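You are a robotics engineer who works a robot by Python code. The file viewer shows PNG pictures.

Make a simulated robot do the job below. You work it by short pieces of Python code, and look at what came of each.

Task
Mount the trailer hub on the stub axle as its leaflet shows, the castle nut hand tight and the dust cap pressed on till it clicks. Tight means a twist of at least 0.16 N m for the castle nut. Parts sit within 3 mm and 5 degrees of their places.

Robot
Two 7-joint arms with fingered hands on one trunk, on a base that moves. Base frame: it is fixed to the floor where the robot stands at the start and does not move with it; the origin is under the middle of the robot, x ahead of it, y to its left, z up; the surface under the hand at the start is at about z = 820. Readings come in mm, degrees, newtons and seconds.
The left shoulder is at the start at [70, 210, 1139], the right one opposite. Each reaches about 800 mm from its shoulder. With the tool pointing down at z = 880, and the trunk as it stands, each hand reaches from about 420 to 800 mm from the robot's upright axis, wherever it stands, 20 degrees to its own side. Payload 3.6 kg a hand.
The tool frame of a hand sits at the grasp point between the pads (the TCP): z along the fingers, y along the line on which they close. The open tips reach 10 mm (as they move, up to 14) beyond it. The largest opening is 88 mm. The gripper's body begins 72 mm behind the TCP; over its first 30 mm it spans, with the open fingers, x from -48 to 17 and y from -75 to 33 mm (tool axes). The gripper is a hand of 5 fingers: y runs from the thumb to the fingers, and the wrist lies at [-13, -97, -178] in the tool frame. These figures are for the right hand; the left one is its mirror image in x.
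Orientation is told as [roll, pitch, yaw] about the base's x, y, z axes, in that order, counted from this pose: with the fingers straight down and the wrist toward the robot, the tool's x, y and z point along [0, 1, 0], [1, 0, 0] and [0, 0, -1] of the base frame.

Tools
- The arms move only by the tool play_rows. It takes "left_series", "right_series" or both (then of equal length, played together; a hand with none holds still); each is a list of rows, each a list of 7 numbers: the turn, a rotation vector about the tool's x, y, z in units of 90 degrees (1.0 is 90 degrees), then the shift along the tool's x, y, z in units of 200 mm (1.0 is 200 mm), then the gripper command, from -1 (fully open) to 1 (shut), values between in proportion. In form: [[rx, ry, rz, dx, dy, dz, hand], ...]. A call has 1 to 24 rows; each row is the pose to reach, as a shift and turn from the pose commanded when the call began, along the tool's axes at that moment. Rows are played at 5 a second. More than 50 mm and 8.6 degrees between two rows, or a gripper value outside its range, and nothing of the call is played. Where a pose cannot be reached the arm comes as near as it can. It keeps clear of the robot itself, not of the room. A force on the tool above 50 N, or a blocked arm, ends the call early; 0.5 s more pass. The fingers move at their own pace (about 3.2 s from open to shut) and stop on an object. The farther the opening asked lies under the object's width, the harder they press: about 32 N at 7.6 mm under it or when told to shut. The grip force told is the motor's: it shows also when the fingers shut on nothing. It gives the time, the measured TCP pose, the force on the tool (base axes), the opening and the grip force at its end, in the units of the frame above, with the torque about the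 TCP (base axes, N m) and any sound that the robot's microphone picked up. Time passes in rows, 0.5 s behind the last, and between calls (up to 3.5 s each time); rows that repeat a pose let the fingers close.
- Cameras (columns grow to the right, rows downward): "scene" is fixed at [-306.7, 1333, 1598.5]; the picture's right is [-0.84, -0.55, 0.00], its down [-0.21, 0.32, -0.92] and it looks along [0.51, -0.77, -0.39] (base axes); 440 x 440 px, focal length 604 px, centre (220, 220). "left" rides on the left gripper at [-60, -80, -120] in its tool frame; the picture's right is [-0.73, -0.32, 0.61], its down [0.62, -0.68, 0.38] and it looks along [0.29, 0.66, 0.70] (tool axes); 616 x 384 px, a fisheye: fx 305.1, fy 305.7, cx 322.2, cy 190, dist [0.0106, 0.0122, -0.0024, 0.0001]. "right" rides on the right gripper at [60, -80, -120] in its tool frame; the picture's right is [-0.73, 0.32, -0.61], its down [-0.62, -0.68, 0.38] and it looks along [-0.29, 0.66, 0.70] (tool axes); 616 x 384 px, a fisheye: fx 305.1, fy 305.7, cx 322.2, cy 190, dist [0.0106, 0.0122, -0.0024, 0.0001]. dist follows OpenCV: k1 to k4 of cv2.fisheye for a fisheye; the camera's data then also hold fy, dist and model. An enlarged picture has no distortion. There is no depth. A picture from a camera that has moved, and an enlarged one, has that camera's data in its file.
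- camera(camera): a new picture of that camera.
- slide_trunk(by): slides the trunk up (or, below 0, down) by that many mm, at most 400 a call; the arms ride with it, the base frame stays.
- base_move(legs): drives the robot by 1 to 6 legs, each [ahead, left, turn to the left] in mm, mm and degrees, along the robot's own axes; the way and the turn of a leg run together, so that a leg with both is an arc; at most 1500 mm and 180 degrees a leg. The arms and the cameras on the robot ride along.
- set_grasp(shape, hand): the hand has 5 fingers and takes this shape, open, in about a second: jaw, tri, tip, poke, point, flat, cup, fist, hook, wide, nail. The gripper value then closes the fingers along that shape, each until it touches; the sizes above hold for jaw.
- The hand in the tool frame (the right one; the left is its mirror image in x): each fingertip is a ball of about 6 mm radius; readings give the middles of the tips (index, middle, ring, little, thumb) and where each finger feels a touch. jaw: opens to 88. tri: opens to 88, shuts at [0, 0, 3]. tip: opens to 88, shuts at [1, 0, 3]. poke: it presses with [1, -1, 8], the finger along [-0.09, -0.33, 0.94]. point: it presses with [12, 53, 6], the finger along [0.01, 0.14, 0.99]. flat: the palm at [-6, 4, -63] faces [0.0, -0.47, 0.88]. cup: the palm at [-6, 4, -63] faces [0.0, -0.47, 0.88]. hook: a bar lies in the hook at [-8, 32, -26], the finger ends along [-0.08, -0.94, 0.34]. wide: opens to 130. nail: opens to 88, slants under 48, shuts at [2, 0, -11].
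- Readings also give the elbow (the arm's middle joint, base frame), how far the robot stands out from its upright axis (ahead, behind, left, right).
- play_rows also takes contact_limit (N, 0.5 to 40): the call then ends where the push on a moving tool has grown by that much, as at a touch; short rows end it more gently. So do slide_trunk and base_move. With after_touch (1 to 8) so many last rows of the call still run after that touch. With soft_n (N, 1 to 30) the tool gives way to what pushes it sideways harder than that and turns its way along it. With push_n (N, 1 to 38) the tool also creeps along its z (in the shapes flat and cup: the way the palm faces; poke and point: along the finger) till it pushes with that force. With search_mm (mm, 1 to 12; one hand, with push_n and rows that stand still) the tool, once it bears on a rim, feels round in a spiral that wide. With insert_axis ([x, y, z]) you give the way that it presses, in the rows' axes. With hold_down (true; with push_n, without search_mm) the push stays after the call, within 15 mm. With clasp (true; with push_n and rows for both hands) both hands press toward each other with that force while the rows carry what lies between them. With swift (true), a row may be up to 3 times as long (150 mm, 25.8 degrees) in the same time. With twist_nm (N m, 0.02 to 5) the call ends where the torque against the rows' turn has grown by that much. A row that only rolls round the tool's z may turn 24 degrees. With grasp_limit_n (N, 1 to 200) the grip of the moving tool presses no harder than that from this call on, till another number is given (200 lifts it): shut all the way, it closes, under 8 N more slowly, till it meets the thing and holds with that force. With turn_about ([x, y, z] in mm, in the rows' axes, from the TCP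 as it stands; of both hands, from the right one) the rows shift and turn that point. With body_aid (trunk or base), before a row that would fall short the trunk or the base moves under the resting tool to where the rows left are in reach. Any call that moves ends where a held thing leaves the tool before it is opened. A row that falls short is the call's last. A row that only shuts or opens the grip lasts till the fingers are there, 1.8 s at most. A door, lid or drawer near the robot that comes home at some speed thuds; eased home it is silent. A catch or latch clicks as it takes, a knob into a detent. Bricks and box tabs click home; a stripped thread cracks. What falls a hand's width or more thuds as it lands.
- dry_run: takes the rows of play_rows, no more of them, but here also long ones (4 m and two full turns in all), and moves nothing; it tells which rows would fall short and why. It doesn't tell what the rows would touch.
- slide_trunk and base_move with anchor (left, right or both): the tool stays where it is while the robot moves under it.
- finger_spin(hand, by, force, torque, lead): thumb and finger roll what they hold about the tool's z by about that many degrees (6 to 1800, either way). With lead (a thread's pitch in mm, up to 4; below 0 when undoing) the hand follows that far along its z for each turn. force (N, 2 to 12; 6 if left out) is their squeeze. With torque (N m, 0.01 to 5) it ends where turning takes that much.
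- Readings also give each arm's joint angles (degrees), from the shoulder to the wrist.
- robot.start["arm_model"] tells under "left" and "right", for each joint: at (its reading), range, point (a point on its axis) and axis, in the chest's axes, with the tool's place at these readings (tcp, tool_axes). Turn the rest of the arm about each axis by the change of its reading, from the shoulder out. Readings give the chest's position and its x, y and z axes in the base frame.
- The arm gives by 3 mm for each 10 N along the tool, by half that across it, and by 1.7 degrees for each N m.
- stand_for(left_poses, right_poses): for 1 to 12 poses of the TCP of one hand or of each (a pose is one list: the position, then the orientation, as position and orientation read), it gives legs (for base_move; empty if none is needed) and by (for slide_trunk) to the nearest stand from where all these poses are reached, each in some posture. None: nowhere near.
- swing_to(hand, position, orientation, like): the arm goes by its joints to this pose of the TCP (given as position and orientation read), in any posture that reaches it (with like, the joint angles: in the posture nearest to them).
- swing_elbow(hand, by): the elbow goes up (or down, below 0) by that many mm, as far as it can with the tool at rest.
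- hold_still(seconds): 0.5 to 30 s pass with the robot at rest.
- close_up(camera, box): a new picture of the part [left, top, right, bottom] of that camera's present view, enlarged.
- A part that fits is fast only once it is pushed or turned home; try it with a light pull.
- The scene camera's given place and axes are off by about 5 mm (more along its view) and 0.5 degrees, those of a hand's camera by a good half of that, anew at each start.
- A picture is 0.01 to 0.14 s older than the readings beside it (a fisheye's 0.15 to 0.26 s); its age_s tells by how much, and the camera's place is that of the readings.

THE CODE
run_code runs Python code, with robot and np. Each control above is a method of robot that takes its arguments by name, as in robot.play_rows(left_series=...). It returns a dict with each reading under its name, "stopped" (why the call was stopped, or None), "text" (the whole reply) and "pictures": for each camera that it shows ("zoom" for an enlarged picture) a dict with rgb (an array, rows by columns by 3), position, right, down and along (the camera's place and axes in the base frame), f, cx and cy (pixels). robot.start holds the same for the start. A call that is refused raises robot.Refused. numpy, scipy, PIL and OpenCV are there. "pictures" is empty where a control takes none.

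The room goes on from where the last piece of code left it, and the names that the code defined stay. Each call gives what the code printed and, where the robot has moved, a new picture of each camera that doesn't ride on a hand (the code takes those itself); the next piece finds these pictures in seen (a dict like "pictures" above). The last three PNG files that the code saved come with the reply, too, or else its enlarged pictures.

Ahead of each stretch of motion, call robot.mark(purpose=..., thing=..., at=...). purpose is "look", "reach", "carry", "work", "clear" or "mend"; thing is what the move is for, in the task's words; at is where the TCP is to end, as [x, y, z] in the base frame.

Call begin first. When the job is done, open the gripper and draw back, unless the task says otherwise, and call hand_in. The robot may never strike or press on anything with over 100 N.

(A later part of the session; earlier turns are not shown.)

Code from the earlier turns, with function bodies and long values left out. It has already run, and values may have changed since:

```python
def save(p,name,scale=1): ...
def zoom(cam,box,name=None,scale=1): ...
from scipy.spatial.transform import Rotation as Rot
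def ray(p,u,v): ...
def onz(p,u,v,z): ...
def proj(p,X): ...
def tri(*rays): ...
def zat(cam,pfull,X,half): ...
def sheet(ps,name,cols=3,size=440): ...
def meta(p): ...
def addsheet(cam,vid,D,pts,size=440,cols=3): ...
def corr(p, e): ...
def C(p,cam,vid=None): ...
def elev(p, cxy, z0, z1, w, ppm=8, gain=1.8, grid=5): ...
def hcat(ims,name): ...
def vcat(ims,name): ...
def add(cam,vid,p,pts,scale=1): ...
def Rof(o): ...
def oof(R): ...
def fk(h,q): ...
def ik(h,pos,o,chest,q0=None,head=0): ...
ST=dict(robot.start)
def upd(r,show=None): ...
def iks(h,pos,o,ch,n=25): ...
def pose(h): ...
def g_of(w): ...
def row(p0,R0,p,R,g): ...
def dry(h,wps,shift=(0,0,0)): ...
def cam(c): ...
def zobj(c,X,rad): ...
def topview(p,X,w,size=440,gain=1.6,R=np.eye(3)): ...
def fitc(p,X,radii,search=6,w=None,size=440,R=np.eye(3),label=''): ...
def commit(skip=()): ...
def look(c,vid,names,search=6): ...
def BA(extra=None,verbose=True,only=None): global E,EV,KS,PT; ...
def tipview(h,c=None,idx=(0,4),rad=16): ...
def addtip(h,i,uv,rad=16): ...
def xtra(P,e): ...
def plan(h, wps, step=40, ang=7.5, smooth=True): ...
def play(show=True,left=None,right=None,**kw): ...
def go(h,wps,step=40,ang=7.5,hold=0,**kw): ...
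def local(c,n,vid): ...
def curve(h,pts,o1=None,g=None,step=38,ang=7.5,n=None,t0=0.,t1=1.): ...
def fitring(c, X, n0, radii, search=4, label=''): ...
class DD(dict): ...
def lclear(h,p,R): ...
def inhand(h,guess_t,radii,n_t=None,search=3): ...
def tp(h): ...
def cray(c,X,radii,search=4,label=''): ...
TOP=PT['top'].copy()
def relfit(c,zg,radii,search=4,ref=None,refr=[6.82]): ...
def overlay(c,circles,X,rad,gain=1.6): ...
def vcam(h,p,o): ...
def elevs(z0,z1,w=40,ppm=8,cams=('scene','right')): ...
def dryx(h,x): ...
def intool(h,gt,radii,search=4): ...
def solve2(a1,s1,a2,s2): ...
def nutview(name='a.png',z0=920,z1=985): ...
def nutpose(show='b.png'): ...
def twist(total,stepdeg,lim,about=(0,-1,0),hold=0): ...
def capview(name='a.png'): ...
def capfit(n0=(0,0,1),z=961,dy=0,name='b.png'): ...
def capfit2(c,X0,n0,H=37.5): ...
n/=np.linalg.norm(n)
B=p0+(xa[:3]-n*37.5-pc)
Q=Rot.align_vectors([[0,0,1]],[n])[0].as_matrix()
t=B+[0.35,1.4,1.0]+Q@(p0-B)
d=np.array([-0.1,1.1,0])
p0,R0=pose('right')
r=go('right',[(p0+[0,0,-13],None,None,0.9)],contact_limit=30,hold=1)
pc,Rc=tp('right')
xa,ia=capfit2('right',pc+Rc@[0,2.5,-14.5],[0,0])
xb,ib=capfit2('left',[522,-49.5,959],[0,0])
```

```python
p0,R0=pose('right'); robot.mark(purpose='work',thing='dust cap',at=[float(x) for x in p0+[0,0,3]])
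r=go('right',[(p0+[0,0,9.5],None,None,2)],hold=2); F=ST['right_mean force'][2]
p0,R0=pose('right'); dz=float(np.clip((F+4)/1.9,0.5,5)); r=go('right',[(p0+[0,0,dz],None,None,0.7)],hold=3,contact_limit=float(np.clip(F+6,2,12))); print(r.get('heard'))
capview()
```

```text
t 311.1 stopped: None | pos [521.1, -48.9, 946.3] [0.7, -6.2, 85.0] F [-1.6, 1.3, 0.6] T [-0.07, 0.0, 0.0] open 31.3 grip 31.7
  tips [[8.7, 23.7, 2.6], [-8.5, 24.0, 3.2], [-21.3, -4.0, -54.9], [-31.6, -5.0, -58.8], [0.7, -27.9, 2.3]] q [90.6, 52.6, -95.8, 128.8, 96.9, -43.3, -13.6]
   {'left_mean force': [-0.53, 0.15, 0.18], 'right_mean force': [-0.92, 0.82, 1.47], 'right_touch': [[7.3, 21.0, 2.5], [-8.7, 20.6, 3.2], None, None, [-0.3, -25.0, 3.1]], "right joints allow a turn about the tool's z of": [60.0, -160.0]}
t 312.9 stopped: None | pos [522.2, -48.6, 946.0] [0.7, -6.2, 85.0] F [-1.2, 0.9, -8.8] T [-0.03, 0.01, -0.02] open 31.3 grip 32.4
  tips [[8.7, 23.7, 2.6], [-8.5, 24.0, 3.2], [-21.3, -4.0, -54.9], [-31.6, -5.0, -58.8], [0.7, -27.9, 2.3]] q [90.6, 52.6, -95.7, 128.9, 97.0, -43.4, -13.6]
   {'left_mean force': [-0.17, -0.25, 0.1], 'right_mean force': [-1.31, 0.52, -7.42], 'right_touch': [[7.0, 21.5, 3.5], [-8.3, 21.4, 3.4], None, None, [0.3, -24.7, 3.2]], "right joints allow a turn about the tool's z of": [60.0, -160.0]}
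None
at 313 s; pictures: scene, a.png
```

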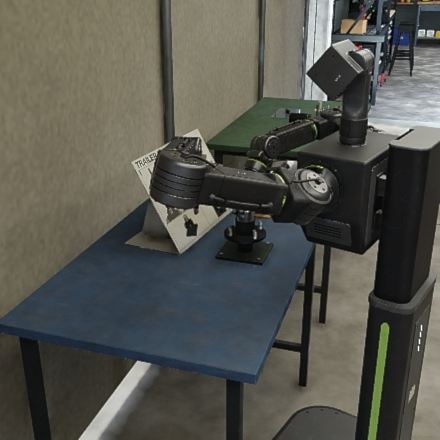

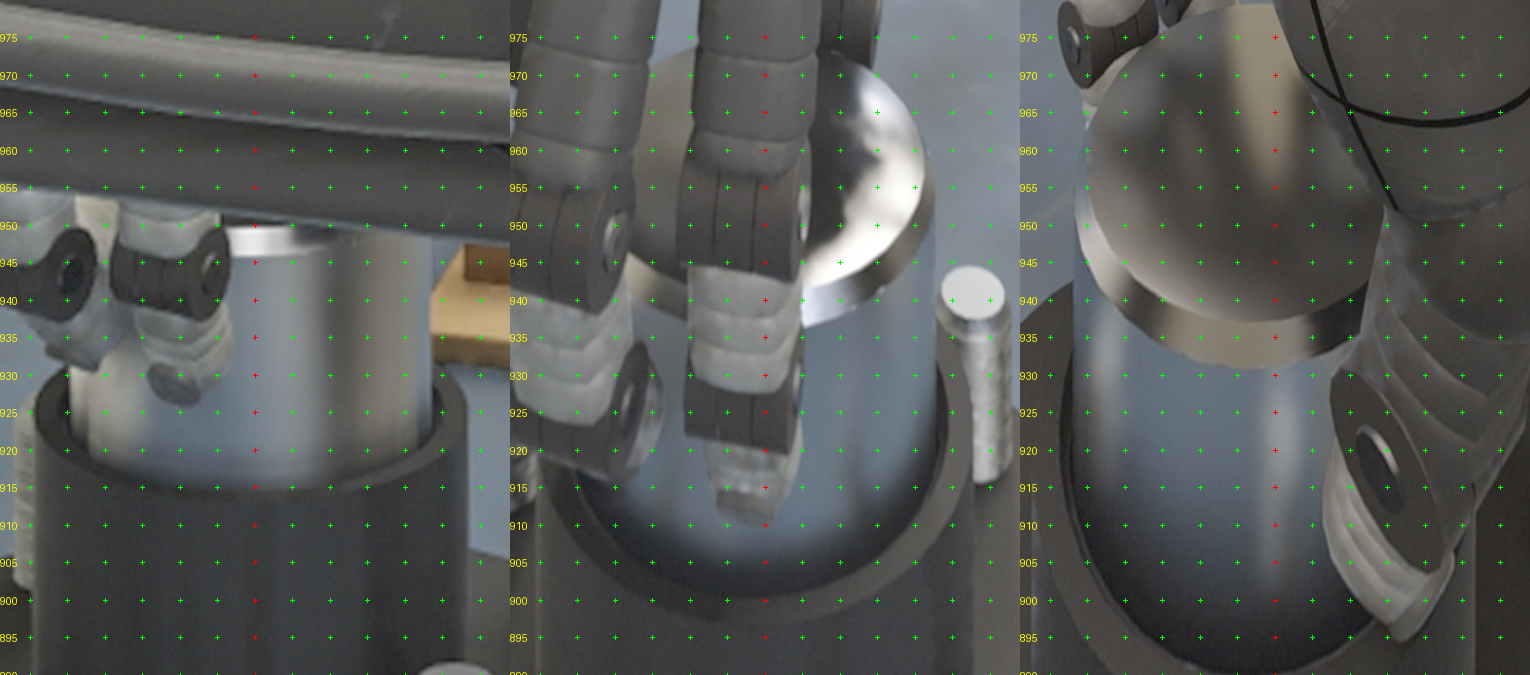

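```python
p0,R0=pose('right'); park=[560,-240,1010]; robot.mark(purpose='clear',thing='dust cap',at=park)
r=play(right=[(p0+[0,0,-2],R0,g_of(80))]*3)
p0,R0=pose('right'); x=curve('right',[p0+[0,0,22],p0+[0,0,45],[540,-140,1008],park],[0,-3,88],g=-1.,n=12,t0=.2)
if ST['right_opening']>62 and dryx('right',x):
    r=play(right=x+[x[-1]]*2); print(r.get('heard'))
    cam('left'); cam('scene'); cam('right'); hcat(elevs(815,985,w=70,ppm=3.7,cams=('scene','left','right')),'a.png')
    xa,ia=capfit2('right',[521,-47,959],[0,0],34); xb,ib=capfit2('left',[522,-49.5,958.5],[0,0],34)
    z=C(zobj('left',np.r_[TOP[:2],870],125),'left'); sheet([topview(z,np.r_[TOP[:2],908.5],110,700),topview(z,np.r_[TOP[:2],831.5],110,700)],'b.png',cols=2,size=700)
    zoom('scene',[90,120,300,330],'c.png',2)
```

```text
t 314.1 stopped: None | pos [519.3, -49.9, 946.9] [0.8, -6.2, 85.0] F [-0.2, 0.0, -0.1] T [0.0, 0.0, -0.03] open 73.0 grip 0.1
  tips [[7.2, 42.9, 4.9], [-8.4, 43.1, 4.0], [-21.2, -5.4, -50.3], [-30.9, -7.5, -54.5], [0.1, -41.7, 1.7]] q [90.5, 52.7, -95.7, 129.0, 96.9, -43.3, -13.6]
   {'left_mean force': [-0.1, -0.11, 0.15], 'right_mean force': [-0.28, 0.3, -0.61], "right joints allow a turn about the tool's z of": [60.0, -160.0]}
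every row is in reach
t 317.1 stopped: None | pos [563.7, -239.0, 1009.7] [0.0, -3.6, 88.0] F [0.7, 0.2, 0.8] T [0.04, 0.02, 0.01] open 82.6 grip 0.1
  tips [[6.6, 47.8, 3.5], [-6.6, 49.7, 3.8], [-20.2, -4.5, -47.2], [-30.0, -6.6, -51.3], [-0.3, -50.1, 0.5]] q [92.2, 74.7, -84.1, 112.6, 125.4, -71.5, -53.7]
   {'left_mean force': [-0.5, 0.2, -0.04], 'right_mean force': [0.08, -0.19, 0.0], "right joints allow a turn about the tool's z of": [170.0, -20.0]}
None
right top [522.  -46.  959.8] tilt [ 0.  -0.3] h [ 3.  29.1] -1416
right top [522.  -46.  959.8] tilt [ 0.  -0.3] h [ 3.  29.1] -1416
left top [522.  -49.6 958.2] tilt [-0.2 -0.1] h [ 3.  35.3] -1453
left top [522.  -49.6 958.2] tilt [-0.2 -0.1] h [ 3.  35.3] -1453
at 317 s; pictures: scene, a.png, b.png, c.png
```

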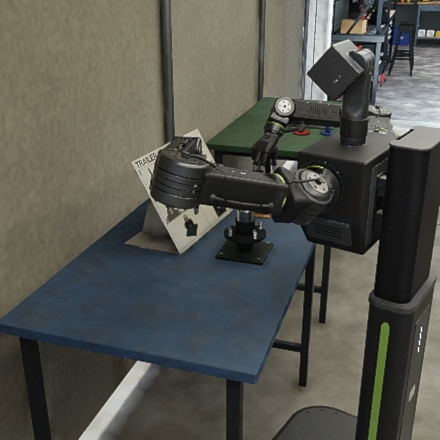

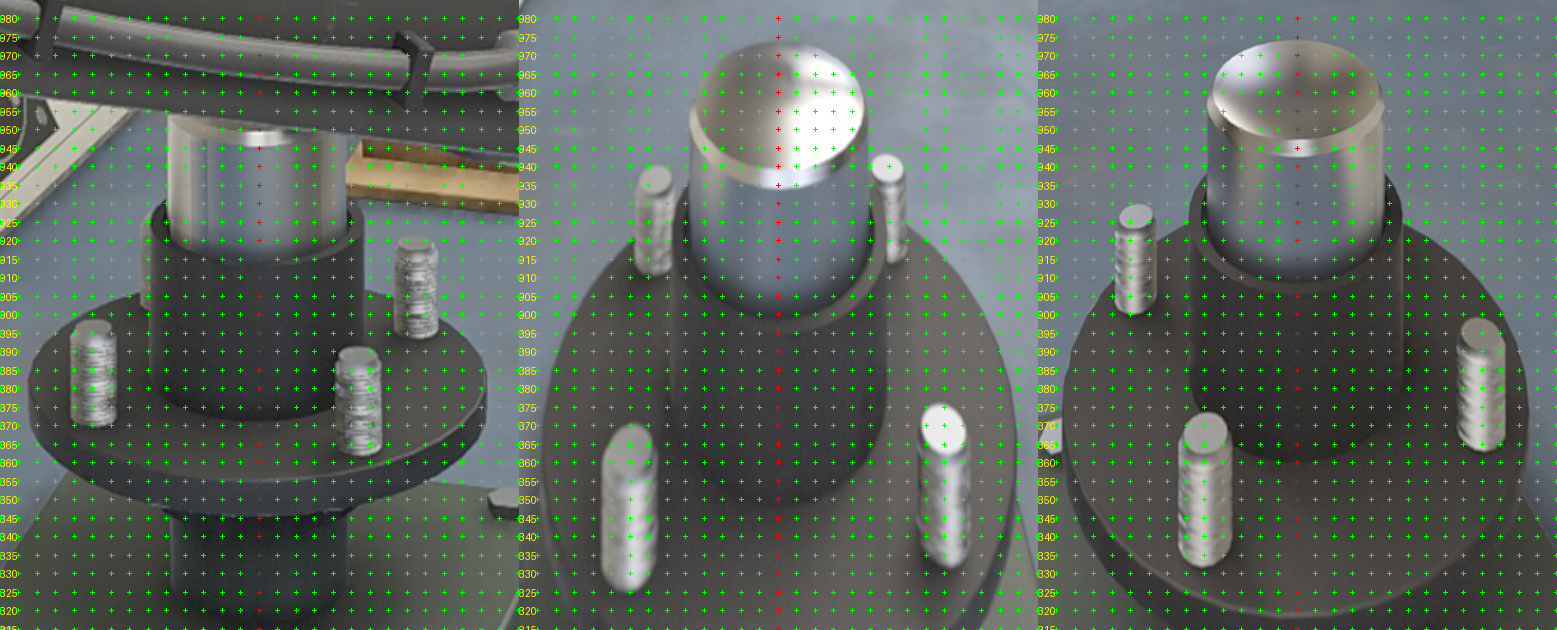

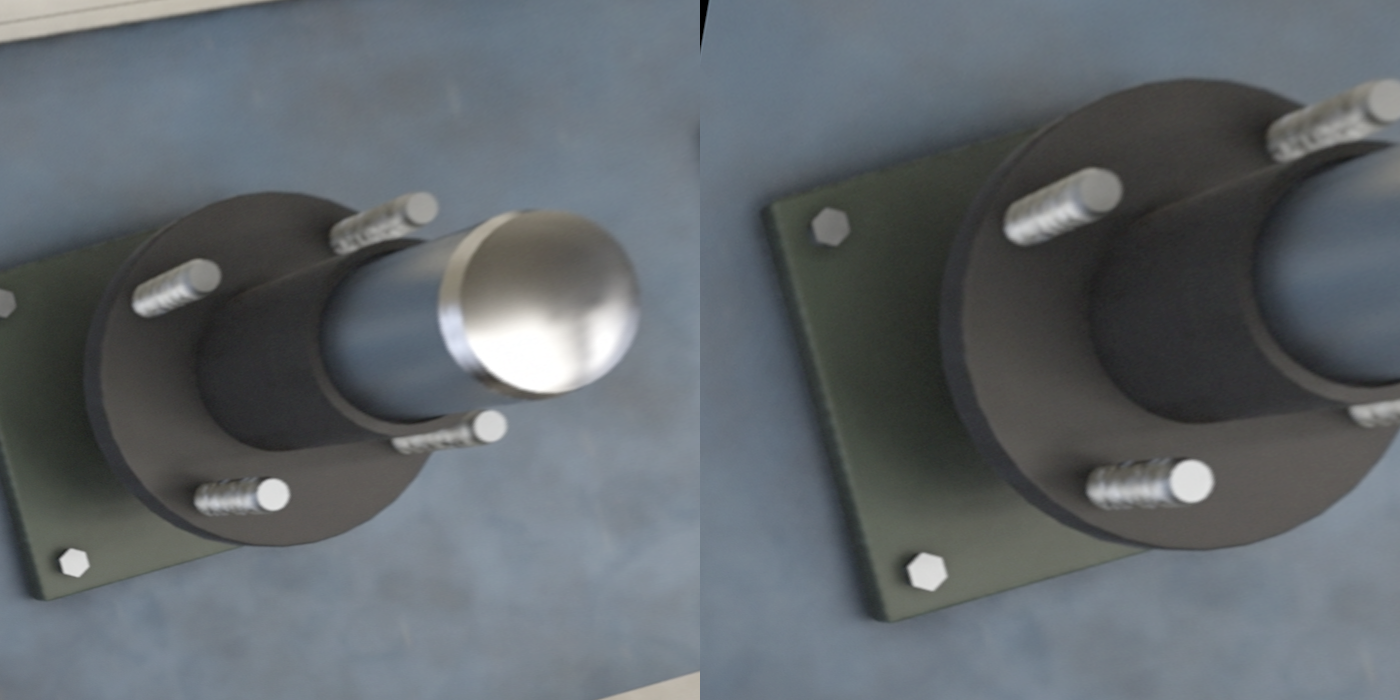

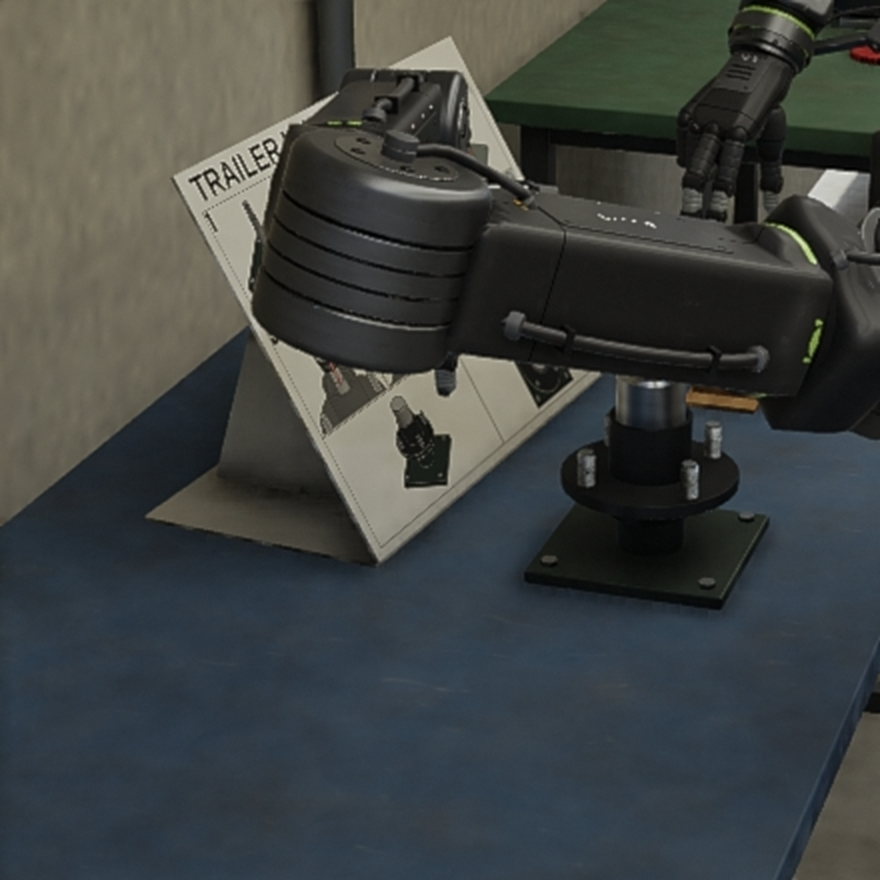

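Request:
hand_in()

```text
Handed in.
```

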